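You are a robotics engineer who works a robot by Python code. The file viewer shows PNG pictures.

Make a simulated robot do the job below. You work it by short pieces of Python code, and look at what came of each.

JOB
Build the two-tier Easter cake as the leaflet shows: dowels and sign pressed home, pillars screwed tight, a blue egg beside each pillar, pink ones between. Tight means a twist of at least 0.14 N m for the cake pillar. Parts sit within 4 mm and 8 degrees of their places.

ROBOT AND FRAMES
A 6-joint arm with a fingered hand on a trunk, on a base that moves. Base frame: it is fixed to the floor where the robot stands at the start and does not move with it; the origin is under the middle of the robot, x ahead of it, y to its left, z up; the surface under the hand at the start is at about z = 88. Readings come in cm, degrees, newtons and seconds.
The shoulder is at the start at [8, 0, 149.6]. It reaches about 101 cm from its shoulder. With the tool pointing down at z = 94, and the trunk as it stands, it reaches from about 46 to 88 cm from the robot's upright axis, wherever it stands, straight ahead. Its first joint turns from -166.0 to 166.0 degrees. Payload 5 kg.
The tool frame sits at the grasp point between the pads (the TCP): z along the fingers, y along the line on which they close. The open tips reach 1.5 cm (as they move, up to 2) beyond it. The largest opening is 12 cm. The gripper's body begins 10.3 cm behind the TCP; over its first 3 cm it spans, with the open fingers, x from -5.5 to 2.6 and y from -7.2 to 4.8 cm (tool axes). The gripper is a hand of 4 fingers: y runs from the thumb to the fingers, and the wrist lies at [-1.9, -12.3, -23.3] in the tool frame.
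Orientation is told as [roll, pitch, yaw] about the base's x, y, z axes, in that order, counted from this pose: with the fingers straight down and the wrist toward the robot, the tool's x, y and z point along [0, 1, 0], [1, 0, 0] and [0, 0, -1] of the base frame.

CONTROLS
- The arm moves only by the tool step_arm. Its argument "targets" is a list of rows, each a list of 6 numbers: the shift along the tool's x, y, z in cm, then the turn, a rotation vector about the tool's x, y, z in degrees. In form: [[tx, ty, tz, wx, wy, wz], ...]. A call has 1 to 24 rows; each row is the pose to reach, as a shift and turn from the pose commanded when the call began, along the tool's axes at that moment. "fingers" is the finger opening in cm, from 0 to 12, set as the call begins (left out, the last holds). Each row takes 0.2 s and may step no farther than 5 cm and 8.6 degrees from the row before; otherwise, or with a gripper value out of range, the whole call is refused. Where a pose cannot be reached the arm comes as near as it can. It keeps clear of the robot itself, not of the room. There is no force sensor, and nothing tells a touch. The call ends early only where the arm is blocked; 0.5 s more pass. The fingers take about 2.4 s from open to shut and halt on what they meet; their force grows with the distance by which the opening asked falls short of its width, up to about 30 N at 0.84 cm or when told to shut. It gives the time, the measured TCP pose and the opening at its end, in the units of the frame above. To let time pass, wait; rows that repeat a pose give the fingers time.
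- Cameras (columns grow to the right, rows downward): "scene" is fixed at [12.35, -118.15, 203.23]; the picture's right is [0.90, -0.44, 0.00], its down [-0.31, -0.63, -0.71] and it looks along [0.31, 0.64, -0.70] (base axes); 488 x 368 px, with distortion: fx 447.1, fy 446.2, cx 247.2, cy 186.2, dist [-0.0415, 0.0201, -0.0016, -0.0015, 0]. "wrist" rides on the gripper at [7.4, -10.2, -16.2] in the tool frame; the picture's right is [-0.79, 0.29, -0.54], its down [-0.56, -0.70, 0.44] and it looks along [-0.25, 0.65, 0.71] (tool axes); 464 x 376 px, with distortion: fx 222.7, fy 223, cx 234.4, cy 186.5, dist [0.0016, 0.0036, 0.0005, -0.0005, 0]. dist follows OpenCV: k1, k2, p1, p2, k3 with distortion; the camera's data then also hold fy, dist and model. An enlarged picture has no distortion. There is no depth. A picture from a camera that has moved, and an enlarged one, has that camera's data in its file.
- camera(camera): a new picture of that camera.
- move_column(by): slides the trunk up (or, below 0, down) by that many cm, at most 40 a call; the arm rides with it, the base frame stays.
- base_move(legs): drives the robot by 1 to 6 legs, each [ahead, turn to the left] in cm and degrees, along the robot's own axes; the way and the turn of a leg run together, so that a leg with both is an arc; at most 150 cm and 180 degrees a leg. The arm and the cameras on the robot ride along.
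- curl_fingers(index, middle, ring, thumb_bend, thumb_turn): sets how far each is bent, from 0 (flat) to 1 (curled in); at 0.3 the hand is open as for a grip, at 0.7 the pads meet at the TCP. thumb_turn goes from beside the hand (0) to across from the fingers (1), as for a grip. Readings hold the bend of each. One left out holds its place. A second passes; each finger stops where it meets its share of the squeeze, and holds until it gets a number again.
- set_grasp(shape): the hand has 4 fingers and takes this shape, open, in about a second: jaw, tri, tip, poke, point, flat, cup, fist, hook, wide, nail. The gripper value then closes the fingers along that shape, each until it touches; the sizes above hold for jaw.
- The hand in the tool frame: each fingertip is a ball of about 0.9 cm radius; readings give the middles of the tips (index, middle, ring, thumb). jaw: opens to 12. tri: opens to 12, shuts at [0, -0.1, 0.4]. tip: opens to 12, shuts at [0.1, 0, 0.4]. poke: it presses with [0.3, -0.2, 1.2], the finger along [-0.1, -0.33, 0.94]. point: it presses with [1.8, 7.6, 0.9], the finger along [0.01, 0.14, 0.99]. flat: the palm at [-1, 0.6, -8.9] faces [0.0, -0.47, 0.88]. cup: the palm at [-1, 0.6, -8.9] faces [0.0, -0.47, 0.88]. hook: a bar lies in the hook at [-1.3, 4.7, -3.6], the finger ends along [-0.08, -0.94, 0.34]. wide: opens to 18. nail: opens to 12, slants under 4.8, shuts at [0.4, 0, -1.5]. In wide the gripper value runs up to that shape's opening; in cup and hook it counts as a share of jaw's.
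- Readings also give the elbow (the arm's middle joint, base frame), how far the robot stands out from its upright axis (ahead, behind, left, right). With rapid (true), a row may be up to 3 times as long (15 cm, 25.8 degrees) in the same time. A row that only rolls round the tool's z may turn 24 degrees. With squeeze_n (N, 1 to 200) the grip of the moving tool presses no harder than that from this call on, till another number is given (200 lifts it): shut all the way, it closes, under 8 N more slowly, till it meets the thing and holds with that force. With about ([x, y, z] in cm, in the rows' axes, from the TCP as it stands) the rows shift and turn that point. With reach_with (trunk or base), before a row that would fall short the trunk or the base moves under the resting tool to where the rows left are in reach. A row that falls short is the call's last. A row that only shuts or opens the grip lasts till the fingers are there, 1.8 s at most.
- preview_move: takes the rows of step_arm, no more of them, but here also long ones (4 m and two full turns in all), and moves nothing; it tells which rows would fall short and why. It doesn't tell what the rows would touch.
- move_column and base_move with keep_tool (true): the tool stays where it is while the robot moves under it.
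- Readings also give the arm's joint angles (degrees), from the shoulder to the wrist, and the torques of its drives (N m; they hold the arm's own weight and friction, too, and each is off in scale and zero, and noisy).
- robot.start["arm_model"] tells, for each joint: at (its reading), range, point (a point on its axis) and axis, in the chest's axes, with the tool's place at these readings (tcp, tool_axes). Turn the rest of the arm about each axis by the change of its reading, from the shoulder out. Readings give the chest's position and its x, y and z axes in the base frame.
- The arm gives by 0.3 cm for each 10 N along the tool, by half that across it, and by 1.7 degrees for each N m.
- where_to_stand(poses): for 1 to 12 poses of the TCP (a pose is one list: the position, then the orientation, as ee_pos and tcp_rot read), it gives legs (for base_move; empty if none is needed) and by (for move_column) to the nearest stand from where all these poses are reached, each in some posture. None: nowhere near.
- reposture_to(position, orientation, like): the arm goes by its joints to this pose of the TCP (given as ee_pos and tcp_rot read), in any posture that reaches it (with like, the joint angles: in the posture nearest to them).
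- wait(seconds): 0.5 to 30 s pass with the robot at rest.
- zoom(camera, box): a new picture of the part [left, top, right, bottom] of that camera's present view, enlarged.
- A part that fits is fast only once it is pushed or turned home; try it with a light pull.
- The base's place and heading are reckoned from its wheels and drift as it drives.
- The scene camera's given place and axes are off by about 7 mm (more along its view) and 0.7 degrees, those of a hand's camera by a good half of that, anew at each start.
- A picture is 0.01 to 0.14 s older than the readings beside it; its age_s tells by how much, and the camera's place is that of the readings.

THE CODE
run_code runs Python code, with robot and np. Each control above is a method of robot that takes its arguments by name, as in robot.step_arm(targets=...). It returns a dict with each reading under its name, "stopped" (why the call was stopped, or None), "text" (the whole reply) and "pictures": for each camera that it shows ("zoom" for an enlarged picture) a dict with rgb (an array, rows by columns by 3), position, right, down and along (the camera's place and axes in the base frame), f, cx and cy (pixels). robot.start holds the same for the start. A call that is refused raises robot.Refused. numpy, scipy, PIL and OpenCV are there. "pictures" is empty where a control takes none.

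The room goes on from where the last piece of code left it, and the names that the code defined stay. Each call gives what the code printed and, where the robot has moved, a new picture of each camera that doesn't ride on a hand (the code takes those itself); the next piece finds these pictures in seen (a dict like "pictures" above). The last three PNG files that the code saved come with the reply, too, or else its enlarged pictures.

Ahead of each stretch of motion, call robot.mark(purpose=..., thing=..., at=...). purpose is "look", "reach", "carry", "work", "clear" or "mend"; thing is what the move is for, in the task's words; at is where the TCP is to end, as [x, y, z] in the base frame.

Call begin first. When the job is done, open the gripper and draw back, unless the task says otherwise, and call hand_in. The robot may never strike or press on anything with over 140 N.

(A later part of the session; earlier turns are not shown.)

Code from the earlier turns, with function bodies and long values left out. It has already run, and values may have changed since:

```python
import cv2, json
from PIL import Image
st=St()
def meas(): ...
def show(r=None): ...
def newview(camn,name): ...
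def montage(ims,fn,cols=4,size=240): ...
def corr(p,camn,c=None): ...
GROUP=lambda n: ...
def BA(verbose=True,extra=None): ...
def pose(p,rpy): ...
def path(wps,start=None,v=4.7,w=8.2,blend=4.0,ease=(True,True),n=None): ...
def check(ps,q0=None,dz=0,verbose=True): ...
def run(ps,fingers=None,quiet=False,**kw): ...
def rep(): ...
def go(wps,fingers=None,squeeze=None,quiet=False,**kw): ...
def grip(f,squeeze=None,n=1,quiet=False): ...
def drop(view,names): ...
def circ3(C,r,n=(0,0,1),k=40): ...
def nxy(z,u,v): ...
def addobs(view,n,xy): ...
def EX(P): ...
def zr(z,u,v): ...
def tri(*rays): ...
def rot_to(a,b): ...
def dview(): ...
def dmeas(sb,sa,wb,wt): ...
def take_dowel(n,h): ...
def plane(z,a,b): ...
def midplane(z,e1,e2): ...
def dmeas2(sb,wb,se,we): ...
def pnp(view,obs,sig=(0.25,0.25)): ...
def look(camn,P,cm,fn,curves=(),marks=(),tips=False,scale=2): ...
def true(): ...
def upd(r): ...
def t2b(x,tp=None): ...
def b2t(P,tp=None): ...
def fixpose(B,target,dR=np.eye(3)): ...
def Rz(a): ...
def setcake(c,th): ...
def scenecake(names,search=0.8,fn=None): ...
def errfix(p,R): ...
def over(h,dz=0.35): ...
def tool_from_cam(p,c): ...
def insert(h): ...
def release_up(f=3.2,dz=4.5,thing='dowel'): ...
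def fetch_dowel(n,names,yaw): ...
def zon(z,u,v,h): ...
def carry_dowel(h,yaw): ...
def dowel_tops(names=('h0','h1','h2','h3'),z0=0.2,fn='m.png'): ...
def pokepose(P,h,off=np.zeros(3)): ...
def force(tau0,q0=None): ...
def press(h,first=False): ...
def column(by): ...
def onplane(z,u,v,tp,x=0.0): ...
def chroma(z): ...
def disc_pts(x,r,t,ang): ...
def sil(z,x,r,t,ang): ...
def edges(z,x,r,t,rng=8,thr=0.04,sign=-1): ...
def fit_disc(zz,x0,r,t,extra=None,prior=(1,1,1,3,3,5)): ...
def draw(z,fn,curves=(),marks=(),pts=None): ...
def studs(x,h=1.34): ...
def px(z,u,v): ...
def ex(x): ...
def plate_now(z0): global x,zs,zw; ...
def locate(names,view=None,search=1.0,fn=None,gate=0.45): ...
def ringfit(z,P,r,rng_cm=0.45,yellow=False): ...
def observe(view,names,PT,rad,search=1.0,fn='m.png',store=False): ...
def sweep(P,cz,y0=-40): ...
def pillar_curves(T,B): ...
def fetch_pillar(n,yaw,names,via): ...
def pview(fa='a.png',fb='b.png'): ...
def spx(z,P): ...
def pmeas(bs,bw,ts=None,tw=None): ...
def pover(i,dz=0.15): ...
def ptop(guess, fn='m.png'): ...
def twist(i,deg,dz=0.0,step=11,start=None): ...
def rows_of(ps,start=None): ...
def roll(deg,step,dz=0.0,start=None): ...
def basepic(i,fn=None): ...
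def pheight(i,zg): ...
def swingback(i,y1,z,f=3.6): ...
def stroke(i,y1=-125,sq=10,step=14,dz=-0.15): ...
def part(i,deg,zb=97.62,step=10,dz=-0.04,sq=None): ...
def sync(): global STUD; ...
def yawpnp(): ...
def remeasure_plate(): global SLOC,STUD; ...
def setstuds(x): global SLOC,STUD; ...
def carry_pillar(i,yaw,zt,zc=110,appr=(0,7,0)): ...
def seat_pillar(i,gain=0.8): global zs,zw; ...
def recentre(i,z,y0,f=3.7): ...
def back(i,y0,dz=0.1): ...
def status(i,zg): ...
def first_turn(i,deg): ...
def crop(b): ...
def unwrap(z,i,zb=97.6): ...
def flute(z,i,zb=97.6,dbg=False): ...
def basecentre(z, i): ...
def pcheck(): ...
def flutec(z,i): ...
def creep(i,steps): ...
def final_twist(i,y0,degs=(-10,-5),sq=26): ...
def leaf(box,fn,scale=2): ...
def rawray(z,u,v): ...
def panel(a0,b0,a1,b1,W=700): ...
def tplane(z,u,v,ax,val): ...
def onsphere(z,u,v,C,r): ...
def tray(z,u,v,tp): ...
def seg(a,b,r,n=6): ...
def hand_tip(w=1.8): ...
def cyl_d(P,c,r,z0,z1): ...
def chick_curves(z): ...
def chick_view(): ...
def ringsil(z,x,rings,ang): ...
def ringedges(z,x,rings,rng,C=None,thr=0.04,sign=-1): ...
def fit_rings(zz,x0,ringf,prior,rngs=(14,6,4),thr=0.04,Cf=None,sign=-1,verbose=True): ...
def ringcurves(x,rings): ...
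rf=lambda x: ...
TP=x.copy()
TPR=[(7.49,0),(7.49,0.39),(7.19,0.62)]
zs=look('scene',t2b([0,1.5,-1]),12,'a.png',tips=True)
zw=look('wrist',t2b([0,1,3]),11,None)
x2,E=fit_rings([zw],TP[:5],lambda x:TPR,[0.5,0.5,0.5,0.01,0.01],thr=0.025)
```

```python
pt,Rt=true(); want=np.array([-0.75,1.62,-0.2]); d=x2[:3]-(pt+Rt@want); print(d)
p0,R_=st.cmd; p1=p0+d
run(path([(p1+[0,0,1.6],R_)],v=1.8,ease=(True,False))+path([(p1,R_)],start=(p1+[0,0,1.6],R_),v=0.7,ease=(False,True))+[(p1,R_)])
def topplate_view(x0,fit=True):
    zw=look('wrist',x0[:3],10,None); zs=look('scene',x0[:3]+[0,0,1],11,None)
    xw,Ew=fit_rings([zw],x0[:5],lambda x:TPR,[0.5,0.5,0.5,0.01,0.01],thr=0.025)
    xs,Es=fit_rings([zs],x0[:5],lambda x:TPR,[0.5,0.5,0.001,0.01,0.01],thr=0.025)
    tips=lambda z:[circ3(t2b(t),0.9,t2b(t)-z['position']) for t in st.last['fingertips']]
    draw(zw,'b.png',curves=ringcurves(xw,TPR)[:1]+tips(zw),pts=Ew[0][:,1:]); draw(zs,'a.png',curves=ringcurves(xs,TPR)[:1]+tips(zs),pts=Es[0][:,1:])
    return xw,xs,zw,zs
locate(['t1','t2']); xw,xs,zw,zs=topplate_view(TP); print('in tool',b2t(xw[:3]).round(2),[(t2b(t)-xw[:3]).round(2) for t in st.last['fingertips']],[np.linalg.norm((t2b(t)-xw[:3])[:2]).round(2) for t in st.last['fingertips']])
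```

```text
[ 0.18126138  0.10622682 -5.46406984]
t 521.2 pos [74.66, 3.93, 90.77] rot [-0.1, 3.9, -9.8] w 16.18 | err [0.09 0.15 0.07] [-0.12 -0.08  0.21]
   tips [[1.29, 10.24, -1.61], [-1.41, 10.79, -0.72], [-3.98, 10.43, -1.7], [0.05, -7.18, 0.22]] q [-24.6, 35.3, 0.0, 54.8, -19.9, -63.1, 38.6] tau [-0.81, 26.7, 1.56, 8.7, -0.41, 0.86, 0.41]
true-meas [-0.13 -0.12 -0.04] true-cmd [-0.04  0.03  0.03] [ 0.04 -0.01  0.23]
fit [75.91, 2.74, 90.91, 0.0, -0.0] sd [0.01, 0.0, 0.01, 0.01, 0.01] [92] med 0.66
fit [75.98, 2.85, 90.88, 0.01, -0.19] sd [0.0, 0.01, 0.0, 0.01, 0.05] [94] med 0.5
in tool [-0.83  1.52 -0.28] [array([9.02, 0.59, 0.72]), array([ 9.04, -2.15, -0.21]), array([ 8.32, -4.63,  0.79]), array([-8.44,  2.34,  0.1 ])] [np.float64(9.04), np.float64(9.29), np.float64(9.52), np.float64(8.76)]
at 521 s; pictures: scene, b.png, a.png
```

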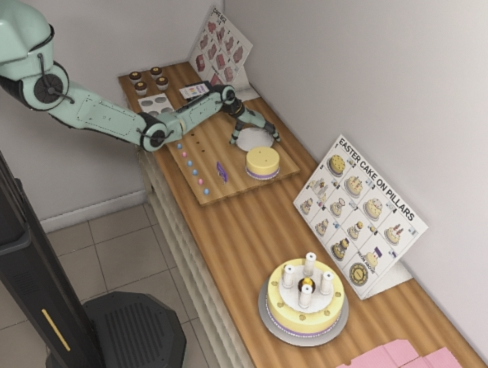

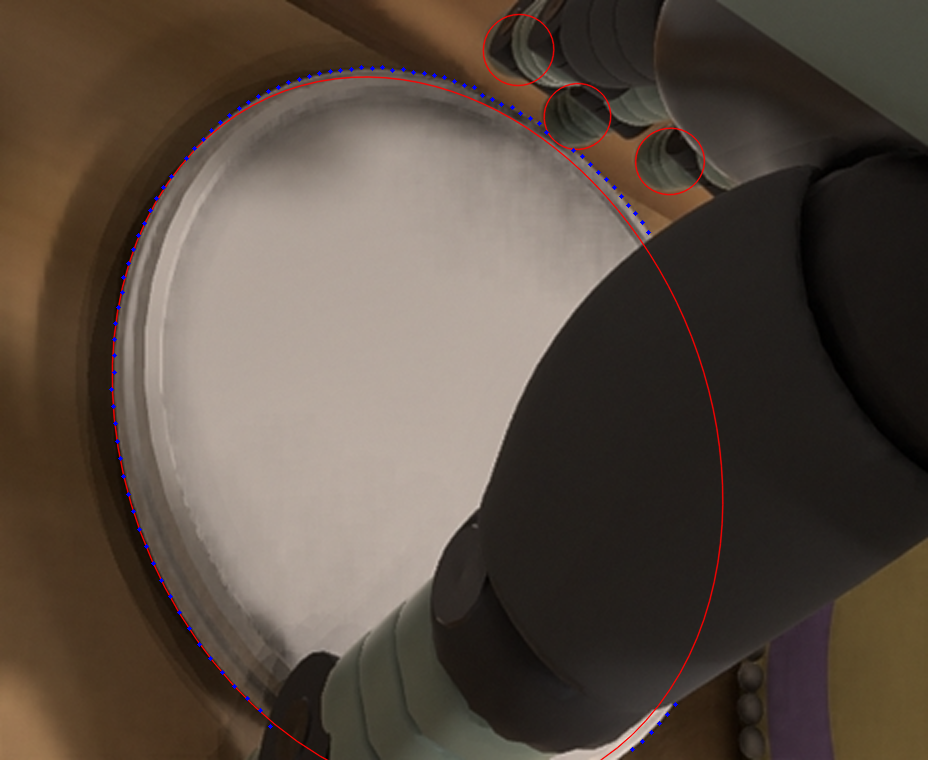

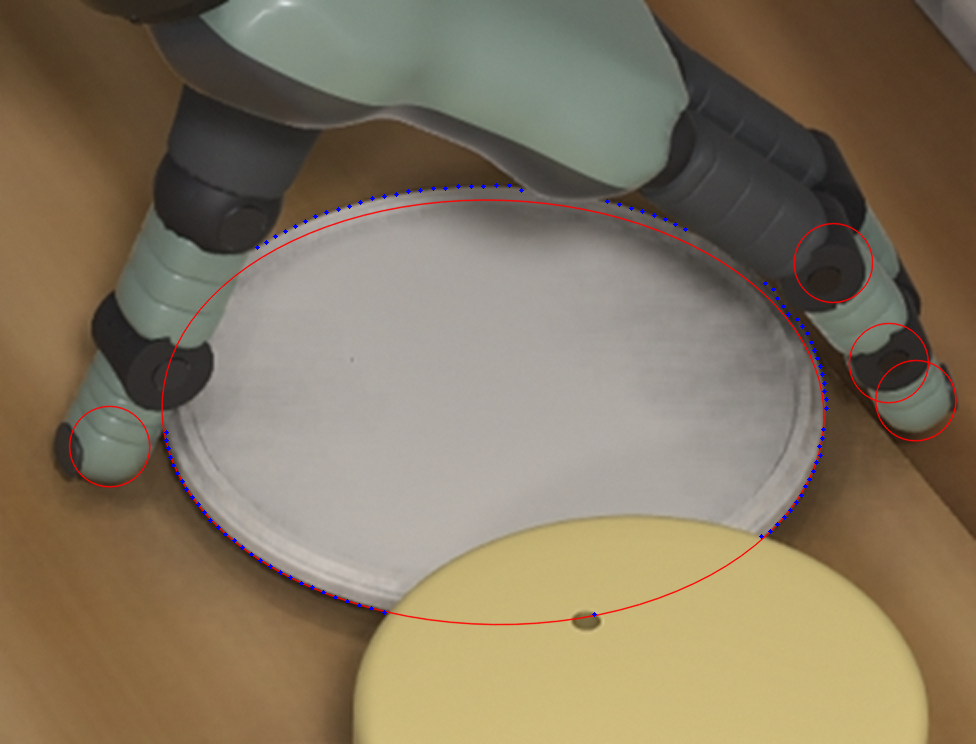

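```python
upd(robot.curl_fingers(index=0.10,ring=0.14)); print(st.last['fingertips'],st.last['bend'])
print([np.linalg.norm((np.array(t)-[-0.83,1.52,0])[:2]).round(2) for t in st.last['fingertips']])
upd(robot.curl_fingers(index=0.20,ring=0.225,thumb_bend=0.39)); rep(); print(st.last['bend'])
locate(['t1','t2']); xw,xs,zw,zs=topplate_view(TP); print('in tool',b2t(xw[:3]).round(2),[(t2b(t)-xw[:3]).round(2) for t in st.last['fingertips']],[np.linalg.norm((t2b(t)-xw[:3])[:2]).round(2) for t in st.last['fingertips']])
```

```text
[[1.2, 10.17, -1.57], [-1.41, 10.79, -0.72], [-3.92, 9.78, -1.24], [0.05, -7.18, 0.22]] [0.08, 0.11, 0.13, 0.28, 0.99]
[np.float64(8.89), np.float64(9.29), np.float64(8.82), np.float64(8.74)]
t 523.5 pos [74.63, 3.88, 90.8] rot [0.0, 3.7, -9.8] w 15.09 | err [0.06 0.1  0.1 ] [-0.05 -0.3   0.2 ]
   tips [[1.11, 8.89, -0.65], [-1.41, 10.79, -0.72], [-3.73, 8.44, -0.5], [0.25, -7.71, 0.0]] q [-24.7, 35.2, 0.0, 54.9, -20.0, -63.0, 38.6] tau [-0.59, 24.33, 1.53, 8.66, -0.23, 0.73, 0.25]
[0.19, 0.11, 0.21, 0.18, 1.0]
pnp [-0.11 -0.03  0.1   0.02 -0.05  0.01] {'t1': 0.1}
true-meas [ 0.13  0.16 -0.24] true-cmd [ 0.19  0.26 -0.14] [-0.03 -0.24  0.18]
fit [75.35, 3.17, 90.6, 0.0, -0.01] sd [0.01, 0.0, 0.01, 0.01, 0.01] [76] med 0.55
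fit [75.22, 3.07, 90.88, 0.15, -0.01] sd [0.0, 0.01, 0.0, 0.05, 0.01] [81] med 0.5
in tool [-0.76  0.72 -0.09] [array([8.38, 0.45, 0.02]), array([ 9.83, -2.36, -0.03]), array([ 7.11, -4.24, -0.1 ]), array([-8.13,  2.43,  0.46])] [np.float64(8.39), np.float64(10.11), np.float64(8.28), np.float64(8.48)]
at 523 s; pictures: scene, b.png, a.png
```

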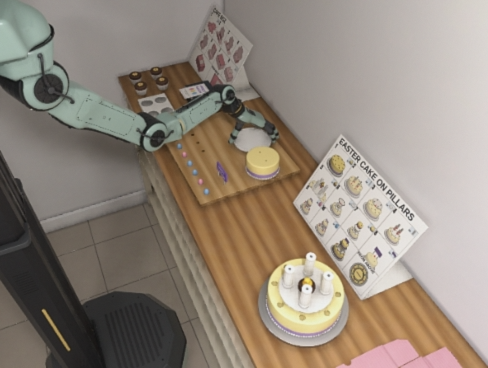

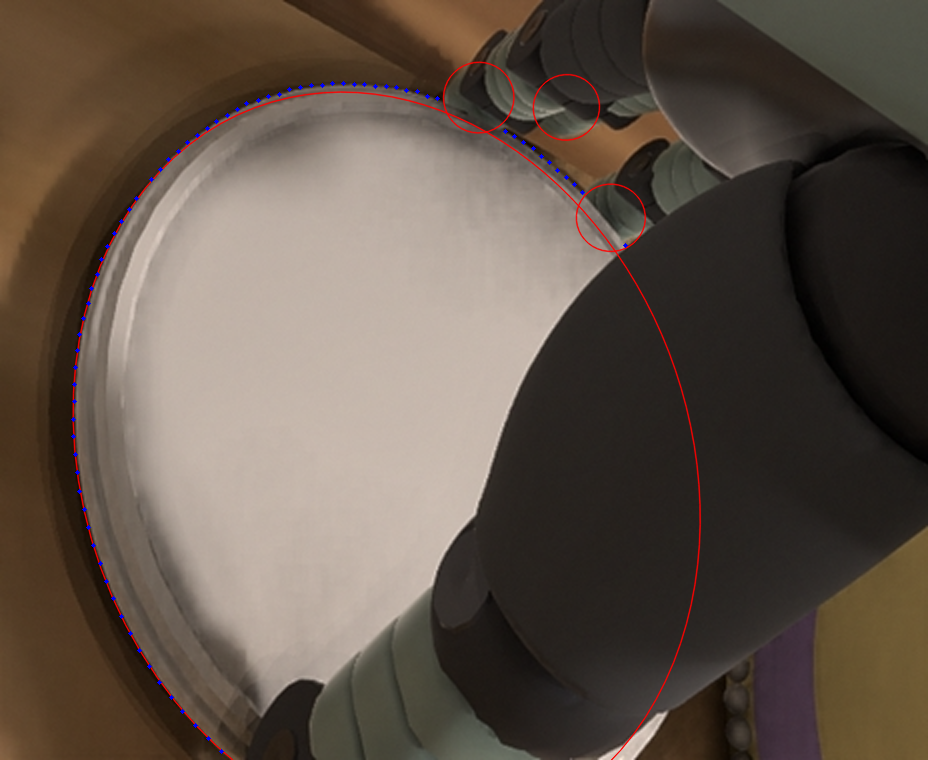

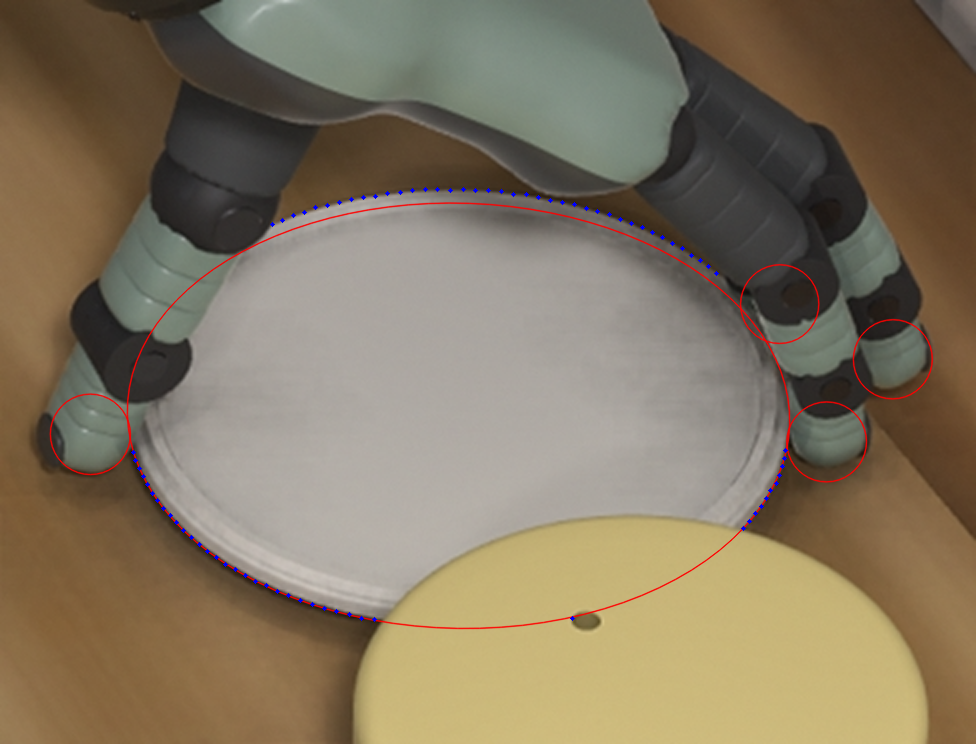

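```python
upd(robot.wait(seconds=1.0)); rep(); print(st.last['bend'],st.last['text'][-500:])
xw,xs,zw,zs=topplate_view(np.r_[xs[:3],0,0]); print('in tool',b2t(xw[:3]).round(2))
```

```text
t 524.5 pos [74.63, 3.88, 90.8] rot [0.0, 3.7, -9.8] w 14.93 | err [0.06 0.1  0.1 ] [-0.05 -0.3   0.2 ]
   tips [[1.13, 8.5, -0.4], [-1.41, 10.79, -0.72], [-3.71, 8.4, -0.34], [0.32, -7.87, -0.12]] q [-24.7, 35.2, 0.0, 55.0, -20.1, -63.0, 38.7] tau [-0.57, 23.92, 2.08, 8.3, -0.26, 0.56, 0.2]
[0.21, 0.11, 0.22, 0.13, 0.99] .22, 0.13, 0.99]
fingertips: [[1.13, 8.5, -0.4], [-1.41, 10.79, -0.72], [-3.71, 8.4, -0.34], [0.32, -7.87, -0.12]]
joint angles: [-24.7, 35.2, 0.0, 55.0, -20.1, -63.0, 38.7]
joint torques: [-0.57, 23.92, 2.08, 8.3, -0.26, 0.56, 0.2]
elbow: [32.41, -9.92, 118.68]
trunk travel left (down, up): [-77.5, 6.5]
robot x, y, heading: [0.65, -20.79, -0.6]
stands out: [85.7, 29.6, 36.3, 33.8]
chest position: [0.36, -20.76, 149.64]
chest axes: [[0.9999, -0.0117, 0.0], [0.0117, 0.9999, 0.0], [0.0, 0.0, 1.0]]
fit [75.06, 3.21, 90.71, 0.0, 0.0] sd [0.01, 0.0, 0.01, 0.01, 0.01] [76] med 0.48
fit [74.97, 3.27, 90.88, 0.0, 0.26] sd [0.0, 0.01, 0.0, 0.01, 0.05] [85] med 0.64
in tool [-0.59  0.55  0.06]
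at 524 s; pictures: scene, b.png, a.png
```

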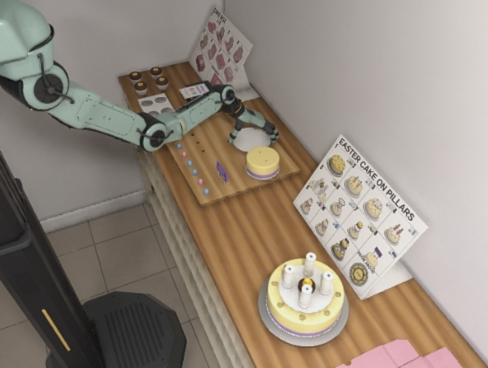

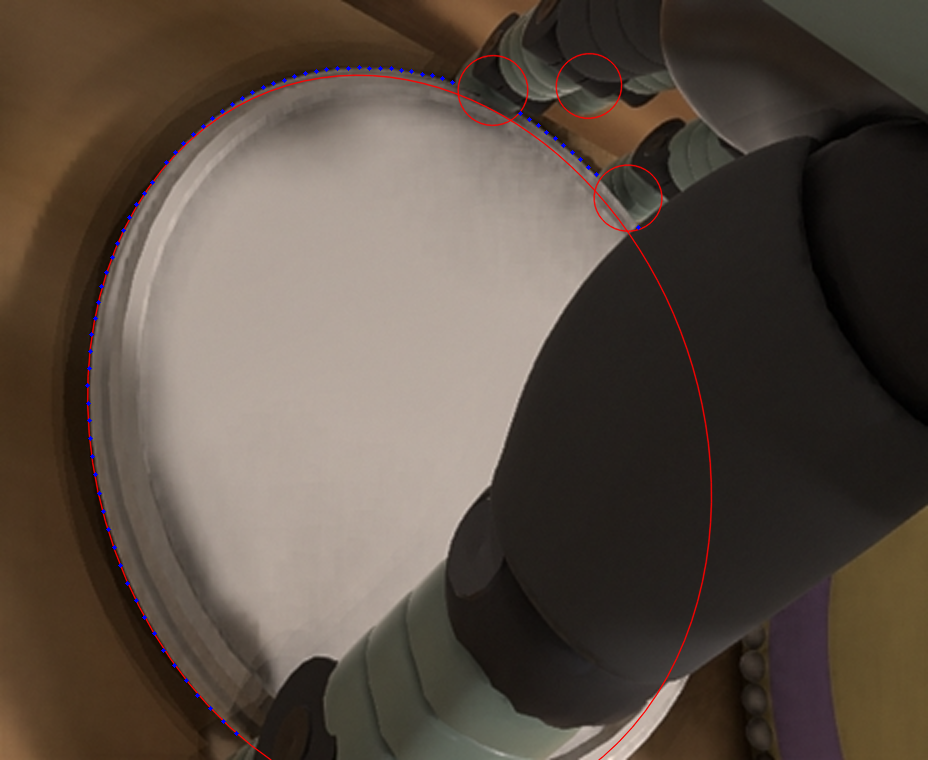

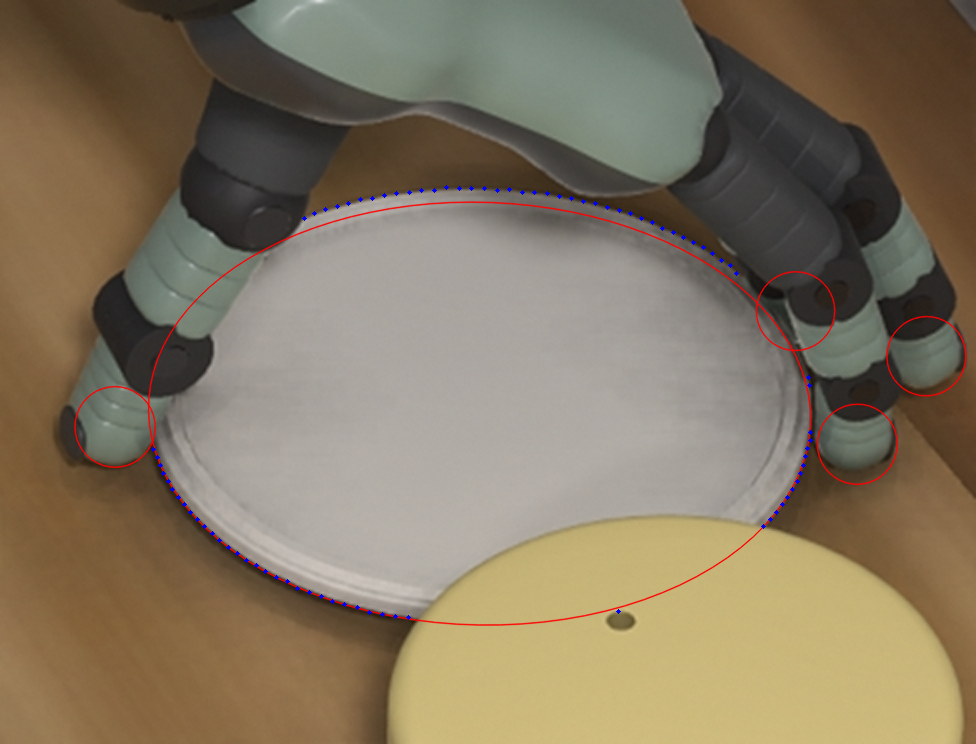

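```python
upd(robot.curl_fingers(index=0.125,ring=0.16)); print(st.last['fingertips'],st.last['bend'])
upd(robot.curl_fingers(thumb_bend=0.42)); print(st.last['fingertips'],st.last['bend'])
upd(robot.wait(seconds=1.0)); rep(); print(st.last['bend'])
xw,xs,zw,zs=topplate_view(np.r_[75.7,3.0,90.88,0,0]); print('in tool',b2t(xw[:3]).round(2))
```

```text
[[1.29, 9.56, -1.07], [-1.41, 10.79, -0.72], [-3.82, 9.27, -0.87], [0.59, -7.88, -0.11]] [0.14, 0.11, 0.16, 0.15, 1.0]
[[1.17, 9.88, -1.28], [-1.41, 10.79, -0.72], [-3.82, 9.27, -0.87], [-0.25, -7.46, 0.04]] [0.12, 0.11, 0.16, 0.18, 1.0]
t 527.8 pos [74.67, 4.03, 90.7] rot [-0.2, 3.9, -9.8] w 15.59 | err [ 0.1   0.25 -0.  ] [-0.21 -0.06  0.21]
   tips [[1.17, 9.88, -1.28], [-1.41, 10.79, -0.72], [-3.82, 9.27, -0.87], [-0.34, -7.2, 0.04]] q [-24.7, 35.3, 0.0, 54.8, -19.9, -63.1, 38.6] tau [0.87, 25.42, 2.47, 9.43, -0.42, 0.99, 0.36]
[0.12, 0.11, 0.16, 0.17, 1.0]
fit [75.65, 2.94, 90.88, 0.0, 0.01] sd [0.01, 0.0, 0.01, 0.01, 0.01] [89] med 0.65
fit [75.71, 2.9, 90.88, 0.24, -0.17] sd [0.01, 0.01, 0.0, 0.06, 0.08] [71] med 0.5
in tool [-0.9   1.13 -0.26]
at 528 s; pictures: scene, b.png, a.png
```

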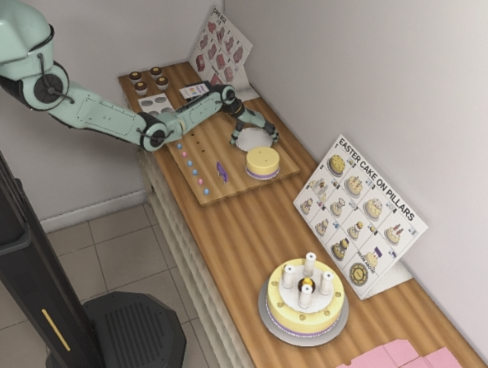

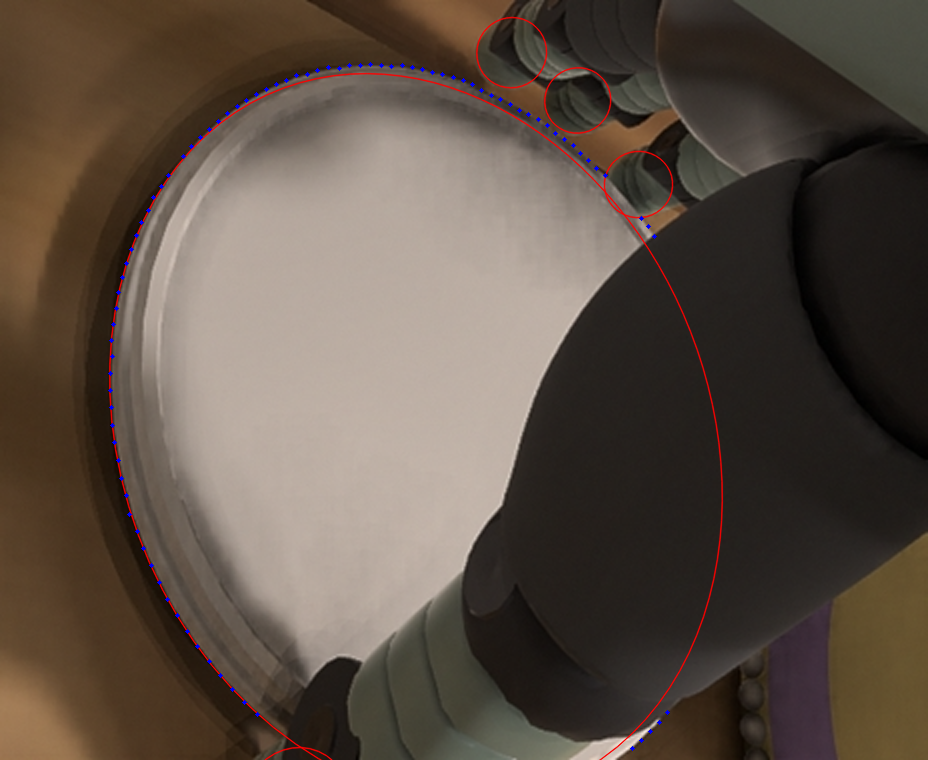

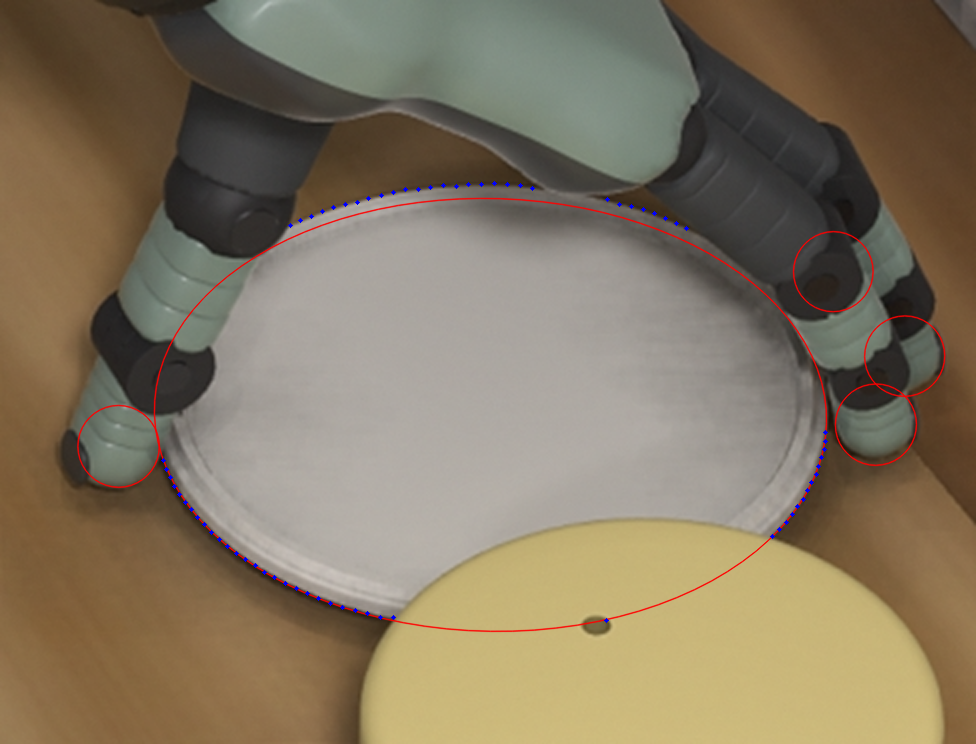

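```python
for k in range(2):
    upd(robot.wait(seconds=1.0)); print(st.last['fingertips'],st.last['bend'],st.last['joint torques'])
xw,xs,zw,zs=topplate_view(np.r_[75.9,2.9,90.88,0,0]); print('in tool',b2t(xw[:3]).round(2))
```

```text
[[1.17, 9.88, -1.28], [-1.41, 10.79, -0.72], [-3.82, 9.27, -0.87], [-0.33, -7.3, 0.05]] [0.12, 0.11, 0.16, 0.25, 1.0] [-0.36, 26.3, 1.26, 9.96, -0.5, 0.89, 0.18]
[[1.17, 9.88, -1.28], [-1.41, 10.79, -0.72], [-3.82, 9.27, -0.87], [-0.21, -7.17, 0.17]] [0.12, 0.11, 0.16, 0.18, 1.0] [-0.88, 25.63, 2.35, 8.92, -0.45, 0.86, 0.13]
fit [75.69, 2.94, 90.87, 0.0, 0.0] sd [0.01, 0.0, 0.01, 0.01, 0.01] [89] med 0.6
fit [75.76, 2.9, 90.88, 0.21, -0.0] sd [0.0, 0.01, 0.0, 0.05, 0.01] [74] med 0.61
in tool [-0.91  1.17 -0.25]
at 530 s; pictures: scene, b.png, a.png
```

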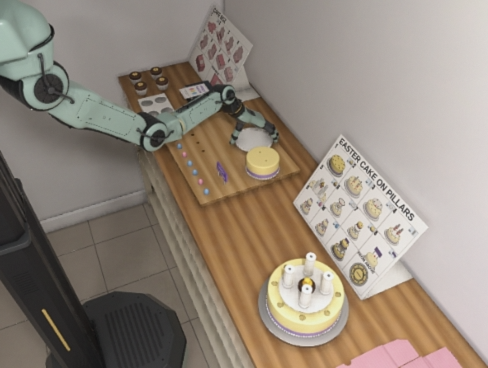

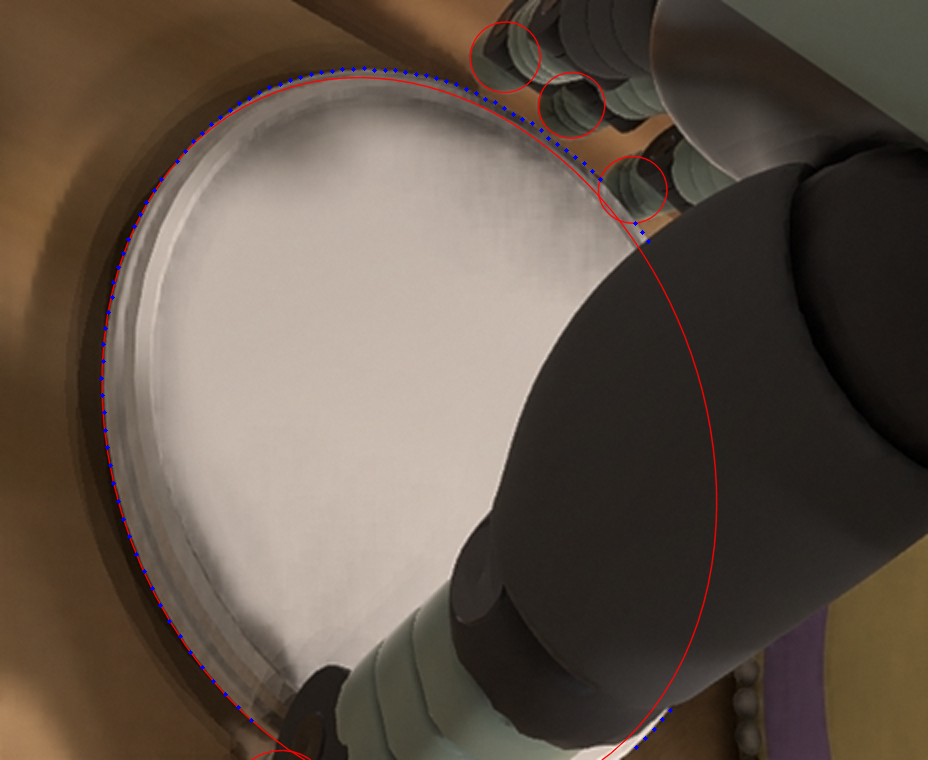

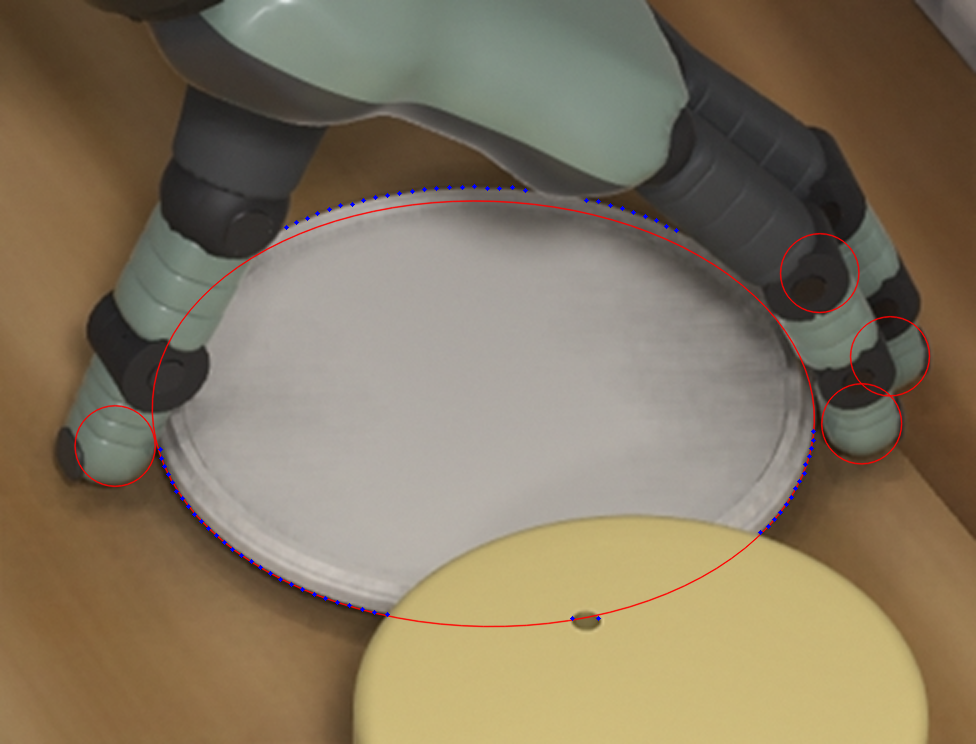

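```python
a=look('wrist',t2b([-1.4,9,-0.9]),3.6,'b.png')
b=look('scene',t2b([-3.6,8.6,-0.9]),2.5,None,scale=1); c=look('scene',t2b([-0.2,-6.6,0]),2.5,None,scale=1)
Image.fromarray(cv2.resize(np.hstack([c['rgb'],b['rgb']]),None,fx=1.4,fy=1.4,interpolation=cv2.INTER_CUBIC)).save('a.png')
c=look('wrist',t2b([-0.2,-6.6,0]),3,'c.png')
```

```text
at 530 s; pictures: b.png, a.png, c.png
```

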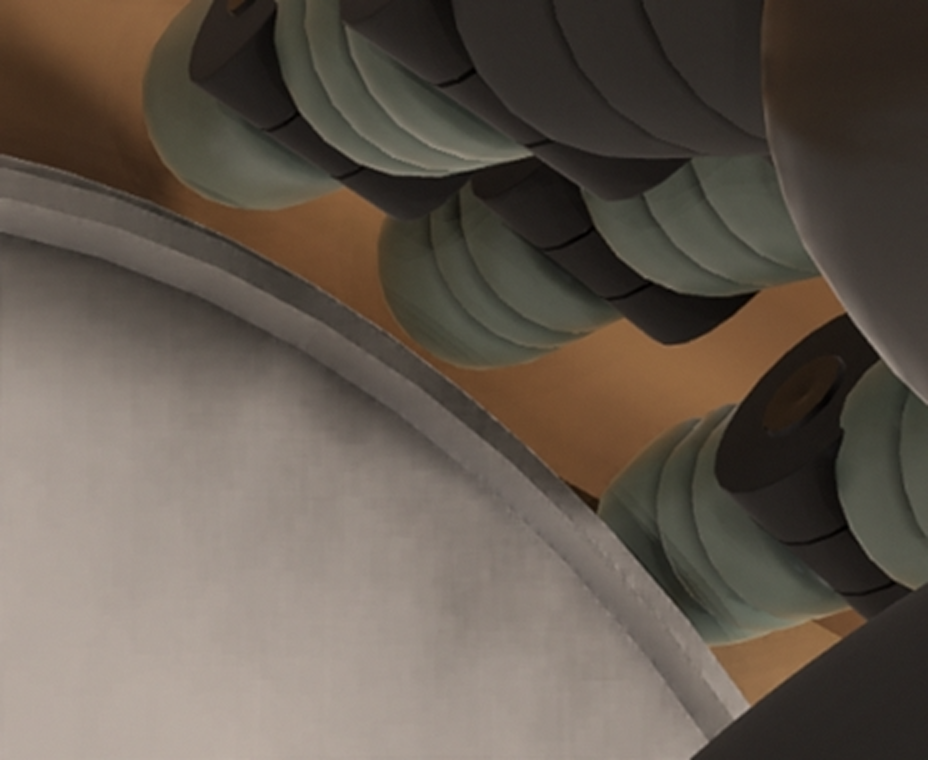

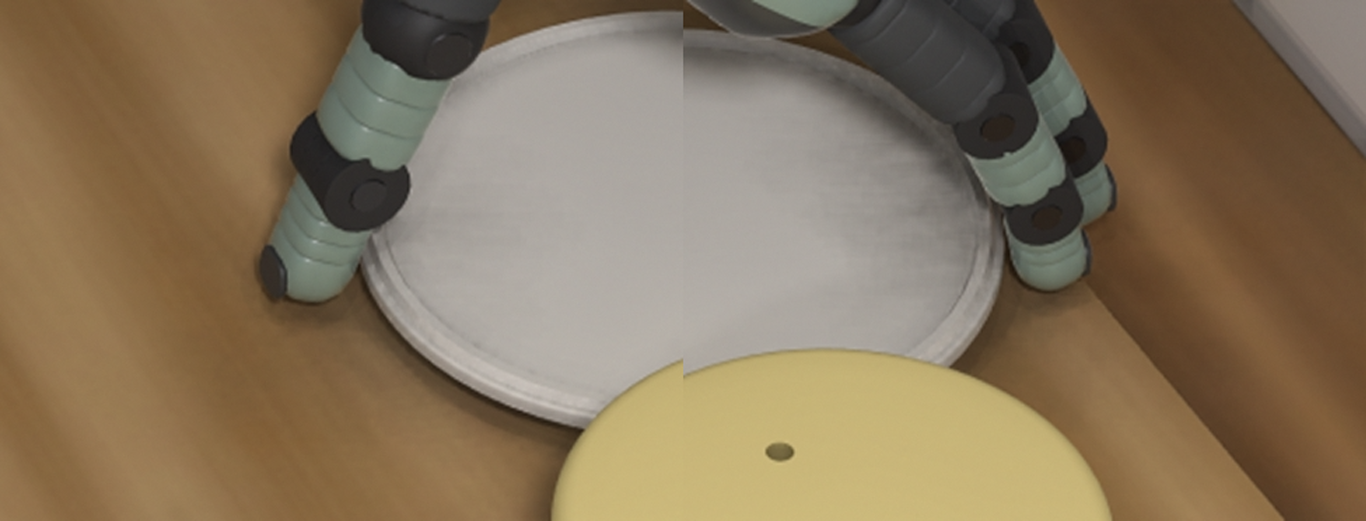

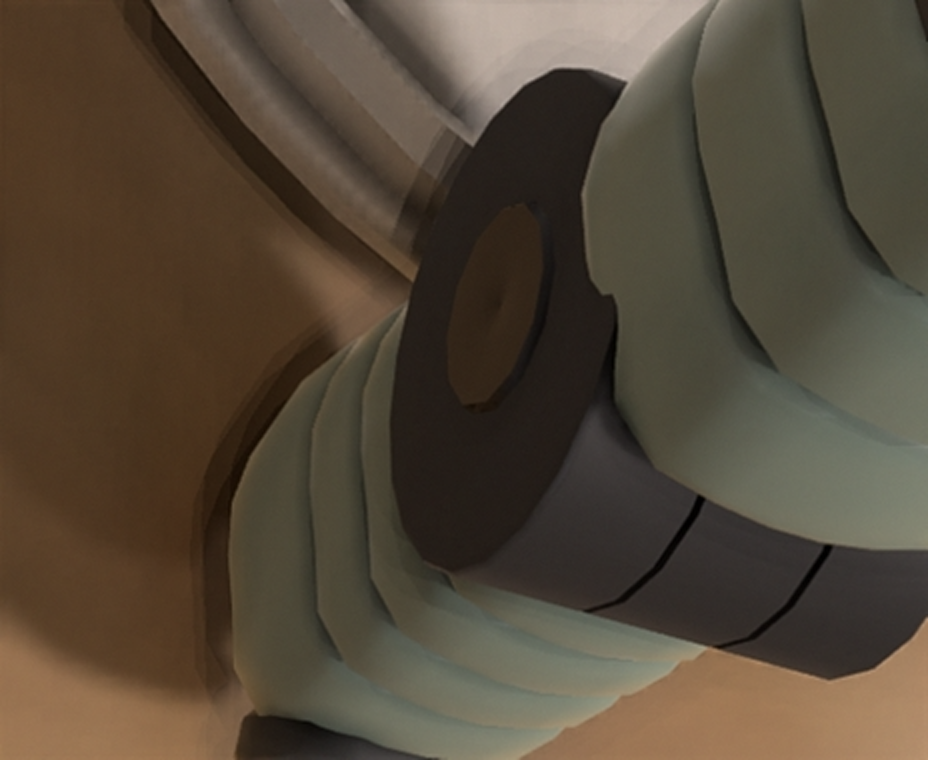

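```python
upd(robot.curl_fingers(index=0.17,ring=0.18)); print(st.last['fingertips'],st.last['bend'],st.last['joint torques'])
xw,xs,zw,zs=topplate_view(np.r_[75.7,2.9,90.88,0,0]); T0=b2t(xw[:3]); print('in tool',T0.round(2),[np.linalg.norm((np.array(t)-T0)[:2]).round(2) for t in st.last['fingertips']])
```

```text
[[1.01, 9.12, -0.7], [-1.41, 10.79, -0.72], [-3.82, 9.2, -0.82], [0.01, -7.41, -0.02]] [0.18, 0.11, 0.18, 0.16, 1.0] [0.0, 24.48, 1.97, 8.39, -0.47, 0.79, 0.28]
fit [75.41, 2.94, 91.03, -0.0, 0.01] sd [0.01, 0.0, 0.01, 0.01, 0.01] [83] med 0.6
fit [75.43, 2.93, 90.88, 0.01, -0.26] sd [0.0, 0.01, 0.0, 0.02, 0.05] [88] med 0.64
in tool [-0.9   0.91 -0.37] [np.float64(8.43), np.float64(9.9), np.float64(8.79), np.float64(8.37)]
at 531 s; pictures: scene, b.png, a.png
```

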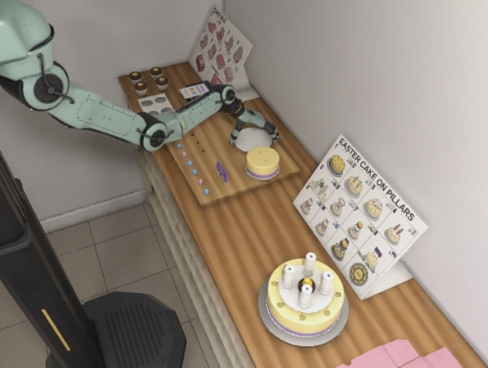

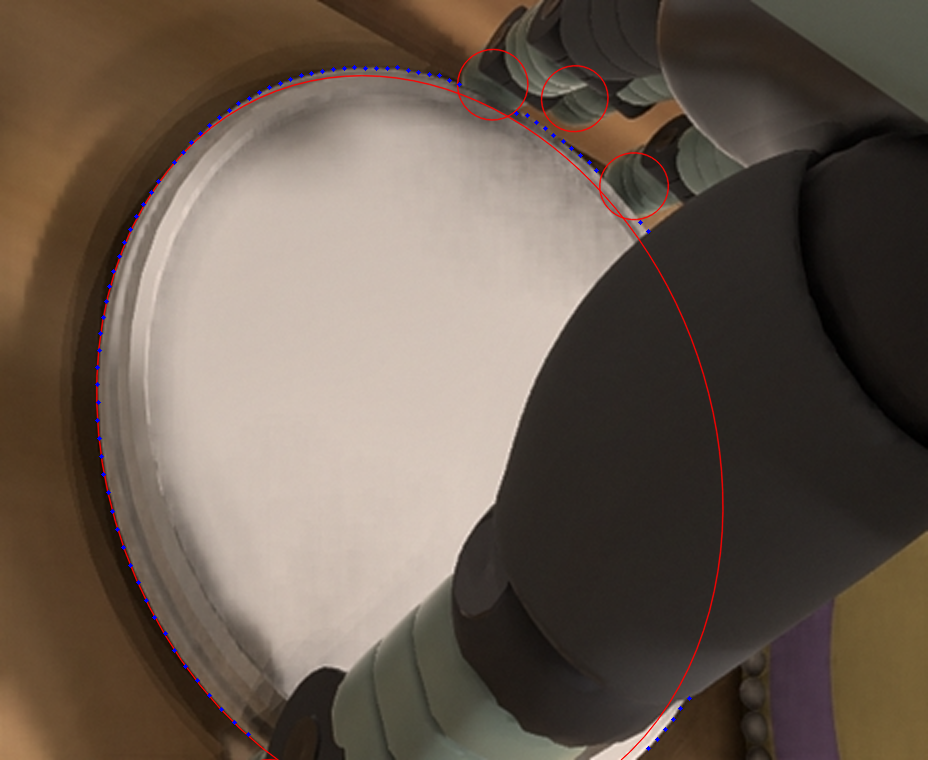

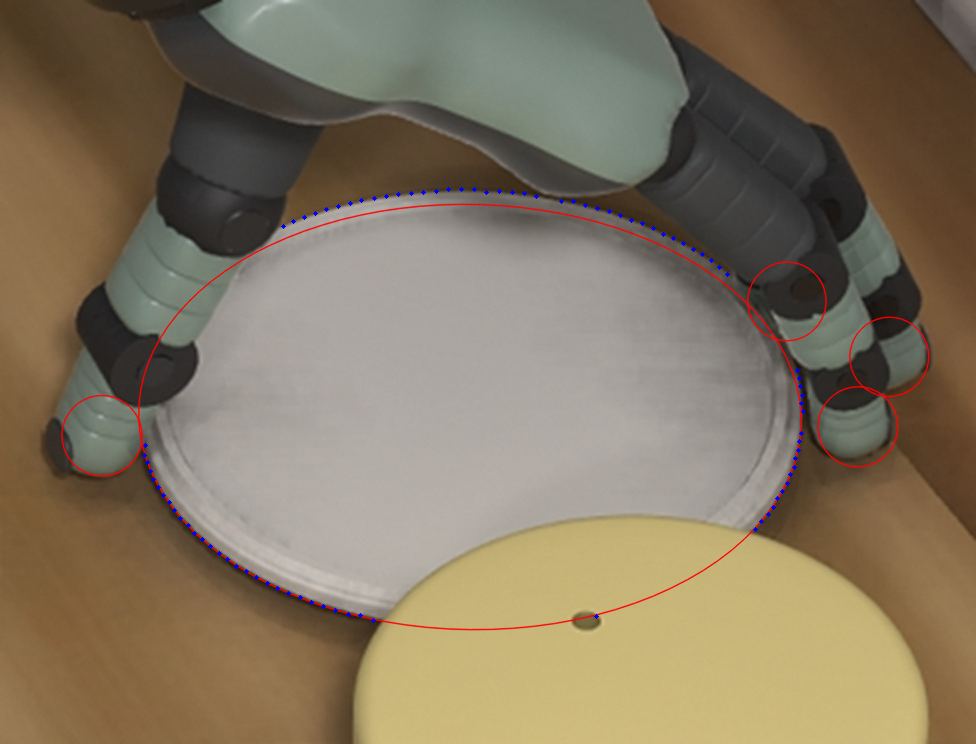

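```python
upd(robot.curl_fingers(ring=0.203)); print(st.last['fingertips'],st.last['bend'],st.last['joint torques'])
xw,xs,zw,zs=topplate_view(np.r_[75.4,2.9,90.88,0,0]); T0=b2t(xw[:3]); print('in tool',T0.round(2),[np.linalg.norm((np.array(t)-T0)[:2]).round(2) for t in st.last['fingertips']])
robot.mark(purpose='carry',thing='top plate',at=[55.9,-67.0,105.3])
p0,R_=st.cmd; run([(p0+[0,0,h],R_) for h in (0.2,0.5,0.8,0.8)])
def plate_in_hand(x0):
    zw=look('wrist',x0[:3],10,None); zs=look('scene',x0[:3]+[0,0,1],11,None)
    x,E=fit_rings([zw,zs],x0[:5],lambda x:TPR,[0.5,0.5,0.5,3,3],thr=0.025)
    tips=lambda z:[circ3(t2b(t),0.9,t2b(t)-z['position']) for t in st.last['fingertips']]
    draw(zw,'b.png',curves=ringcurves(x,TPR)[:1]+tips(zw),pts=E[0][:,1:]); draw(zs,'a.png',curves=ringcurves(x,TPR)[:1]+tips(zs),pts=E[1][:,1:])
    print('in tool',b2t(x[:3]).round(2)); return x,zw,zs
locate(['t1','t2']); x,zw,zs=plate_in_hand(np.r_[t2b(T0),0,0])
```

```text
[[1.12, 9.03, -0.72], [-1.41, 10.79, -0.72], [-3.82, 8.67, -0.57], [0.05, -7.7, -0.04]] [0.16, 0.11, 0.2, 0.12, 1.0] [-0.5, 26.66, 1.72, 8.48, -0.26, 0.9, 0.19]
fit [75.01, 2.96, 90.83, -0.0, 0.01] sd [0.01, 0.0, 0.01, 0.01, 0.01] [81] med 0.62
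fit [75.1, 2.96, 90.88, 0.0, -0.34] sd [0.0, 0.01, 0.0, 0.01, 0.05] [82] med 0.51
in tool [-0.91  0.66 -0.1 ] [np.float64(8.62), np.float64(10.14), np.float64(8.52), np.float64(8.41)]
t 533.7 pos [74.7, 3.93, 91.55] rot [-0.1, 3.9, -9.9] w 15.31 | err [0.13 0.15 0.05] [-0.12 -0.08  0.11]
   tips [[1.05, 9.28, -0.73], [-1.41, 10.79, -0.72], [-3.82, 8.67, -0.57], [-0.83, -7.54, -0.1]] q [-24.7, 35.2, 0.0, 56.4, -19.7, -64.5, 38.0] tau [-1.07, 26.1, 1.65, 9.14, -0.35, 0.94, 0.19]
pnp [-0.07  0.06  0.01 -0.02 -0.02  0.02] {'t1': 0.1}
true-meas [ 0.07  0.19 -0.18] true-cmd [ 0.2   0.33 -0.13] [-0.01 -0.07  0.08]
fit [75.25, 3.09, 90.72, 0.45, -0.23] sd [0.0, 0.0, 0.01, 0.05, 0.04] [92, 103] med 0.63
in tool [-0.93  0.7   0.61]
at 534 s; pictures: scene, b.png, a.png
```

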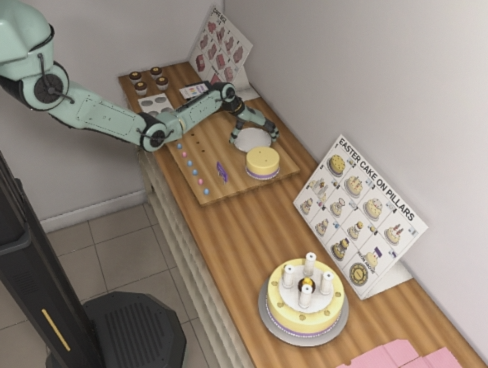

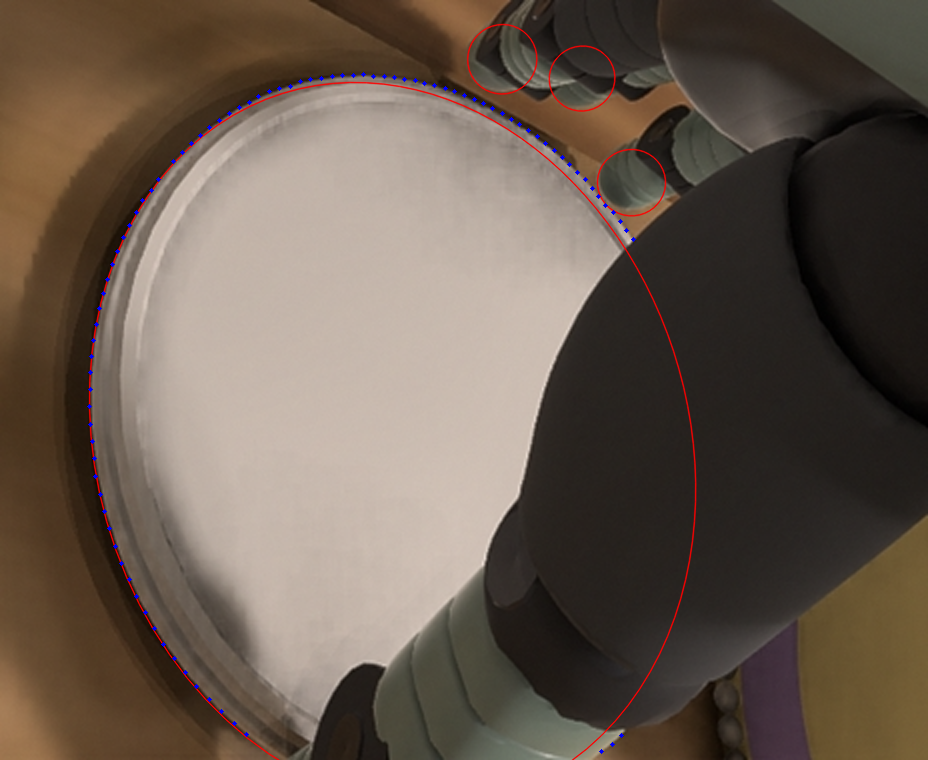

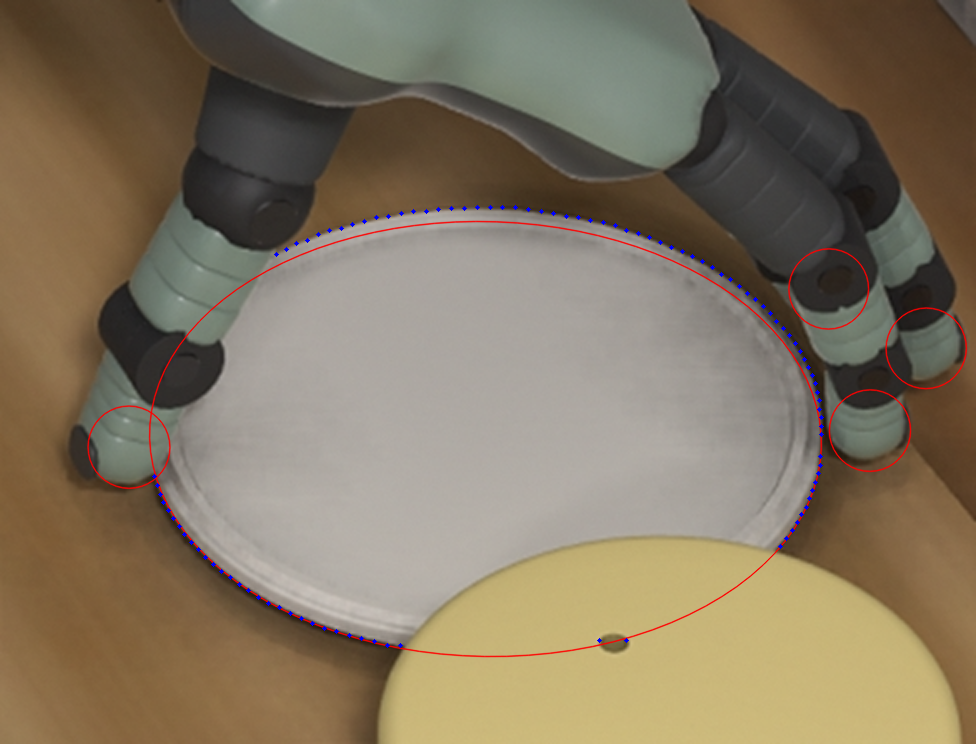

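```python
robot.mark(purpose='mend',thing='top plate',at=[73.0,4.2,90.9])
xs,Es=fit_rings([zs],[75.25,3.0,90.88,0,0],lambda x:TPR,[0.5,0.5,0.001,0.01,0.01],thr=0.025); PC=x[:3].copy(); print(PC,xs)
upd(robot.curl_fingers(index=0.04,middle=0.085,ring=0.08)); print(st.last['fingertips'],st.last['bend'])
locate(['t1','t2']); x,zw,zs=plate_in_hand(np.r_[PC,0,0]); PC=x[:3].copy()
```

```text
fit [75.15, 2.93, 90.88, 0.21, -0.27] sd [0.0, 0.01, 0.0, 0.05, 0.05] [104] med 0.55
[75.25461105  3.09029217 90.7161689 ] [75.15163184  2.92913775 90.88003016  0.21336016 -0.26928637]
[[1.33, 10.08, -1.48], [-1.42, 11.44, -1.06], [-3.99, 10.59, -1.81], [-0.85, -7.5, -0.09]] [0.1, 0.08, 0.08, 0.22, 1.0]
pnp [-0.07  0.05  0.02 -0.01 -0.02  0.02] {'t1': 0.1}
true-meas [ 0.07  0.19 -0.18] true-cmd [ 0.21  0.33 -0.13] [-0.01 -0.08  0.08]
fit [75.24, 3.08, 90.72, 0.45, -0.13] sd [0.0, 0.0, 0.01, 0.05, 0.04] [93, 101] med 0.75
in tool [-0.94  0.68  0.61]
at 535 s; pictures: scene, b.png, a.png
```

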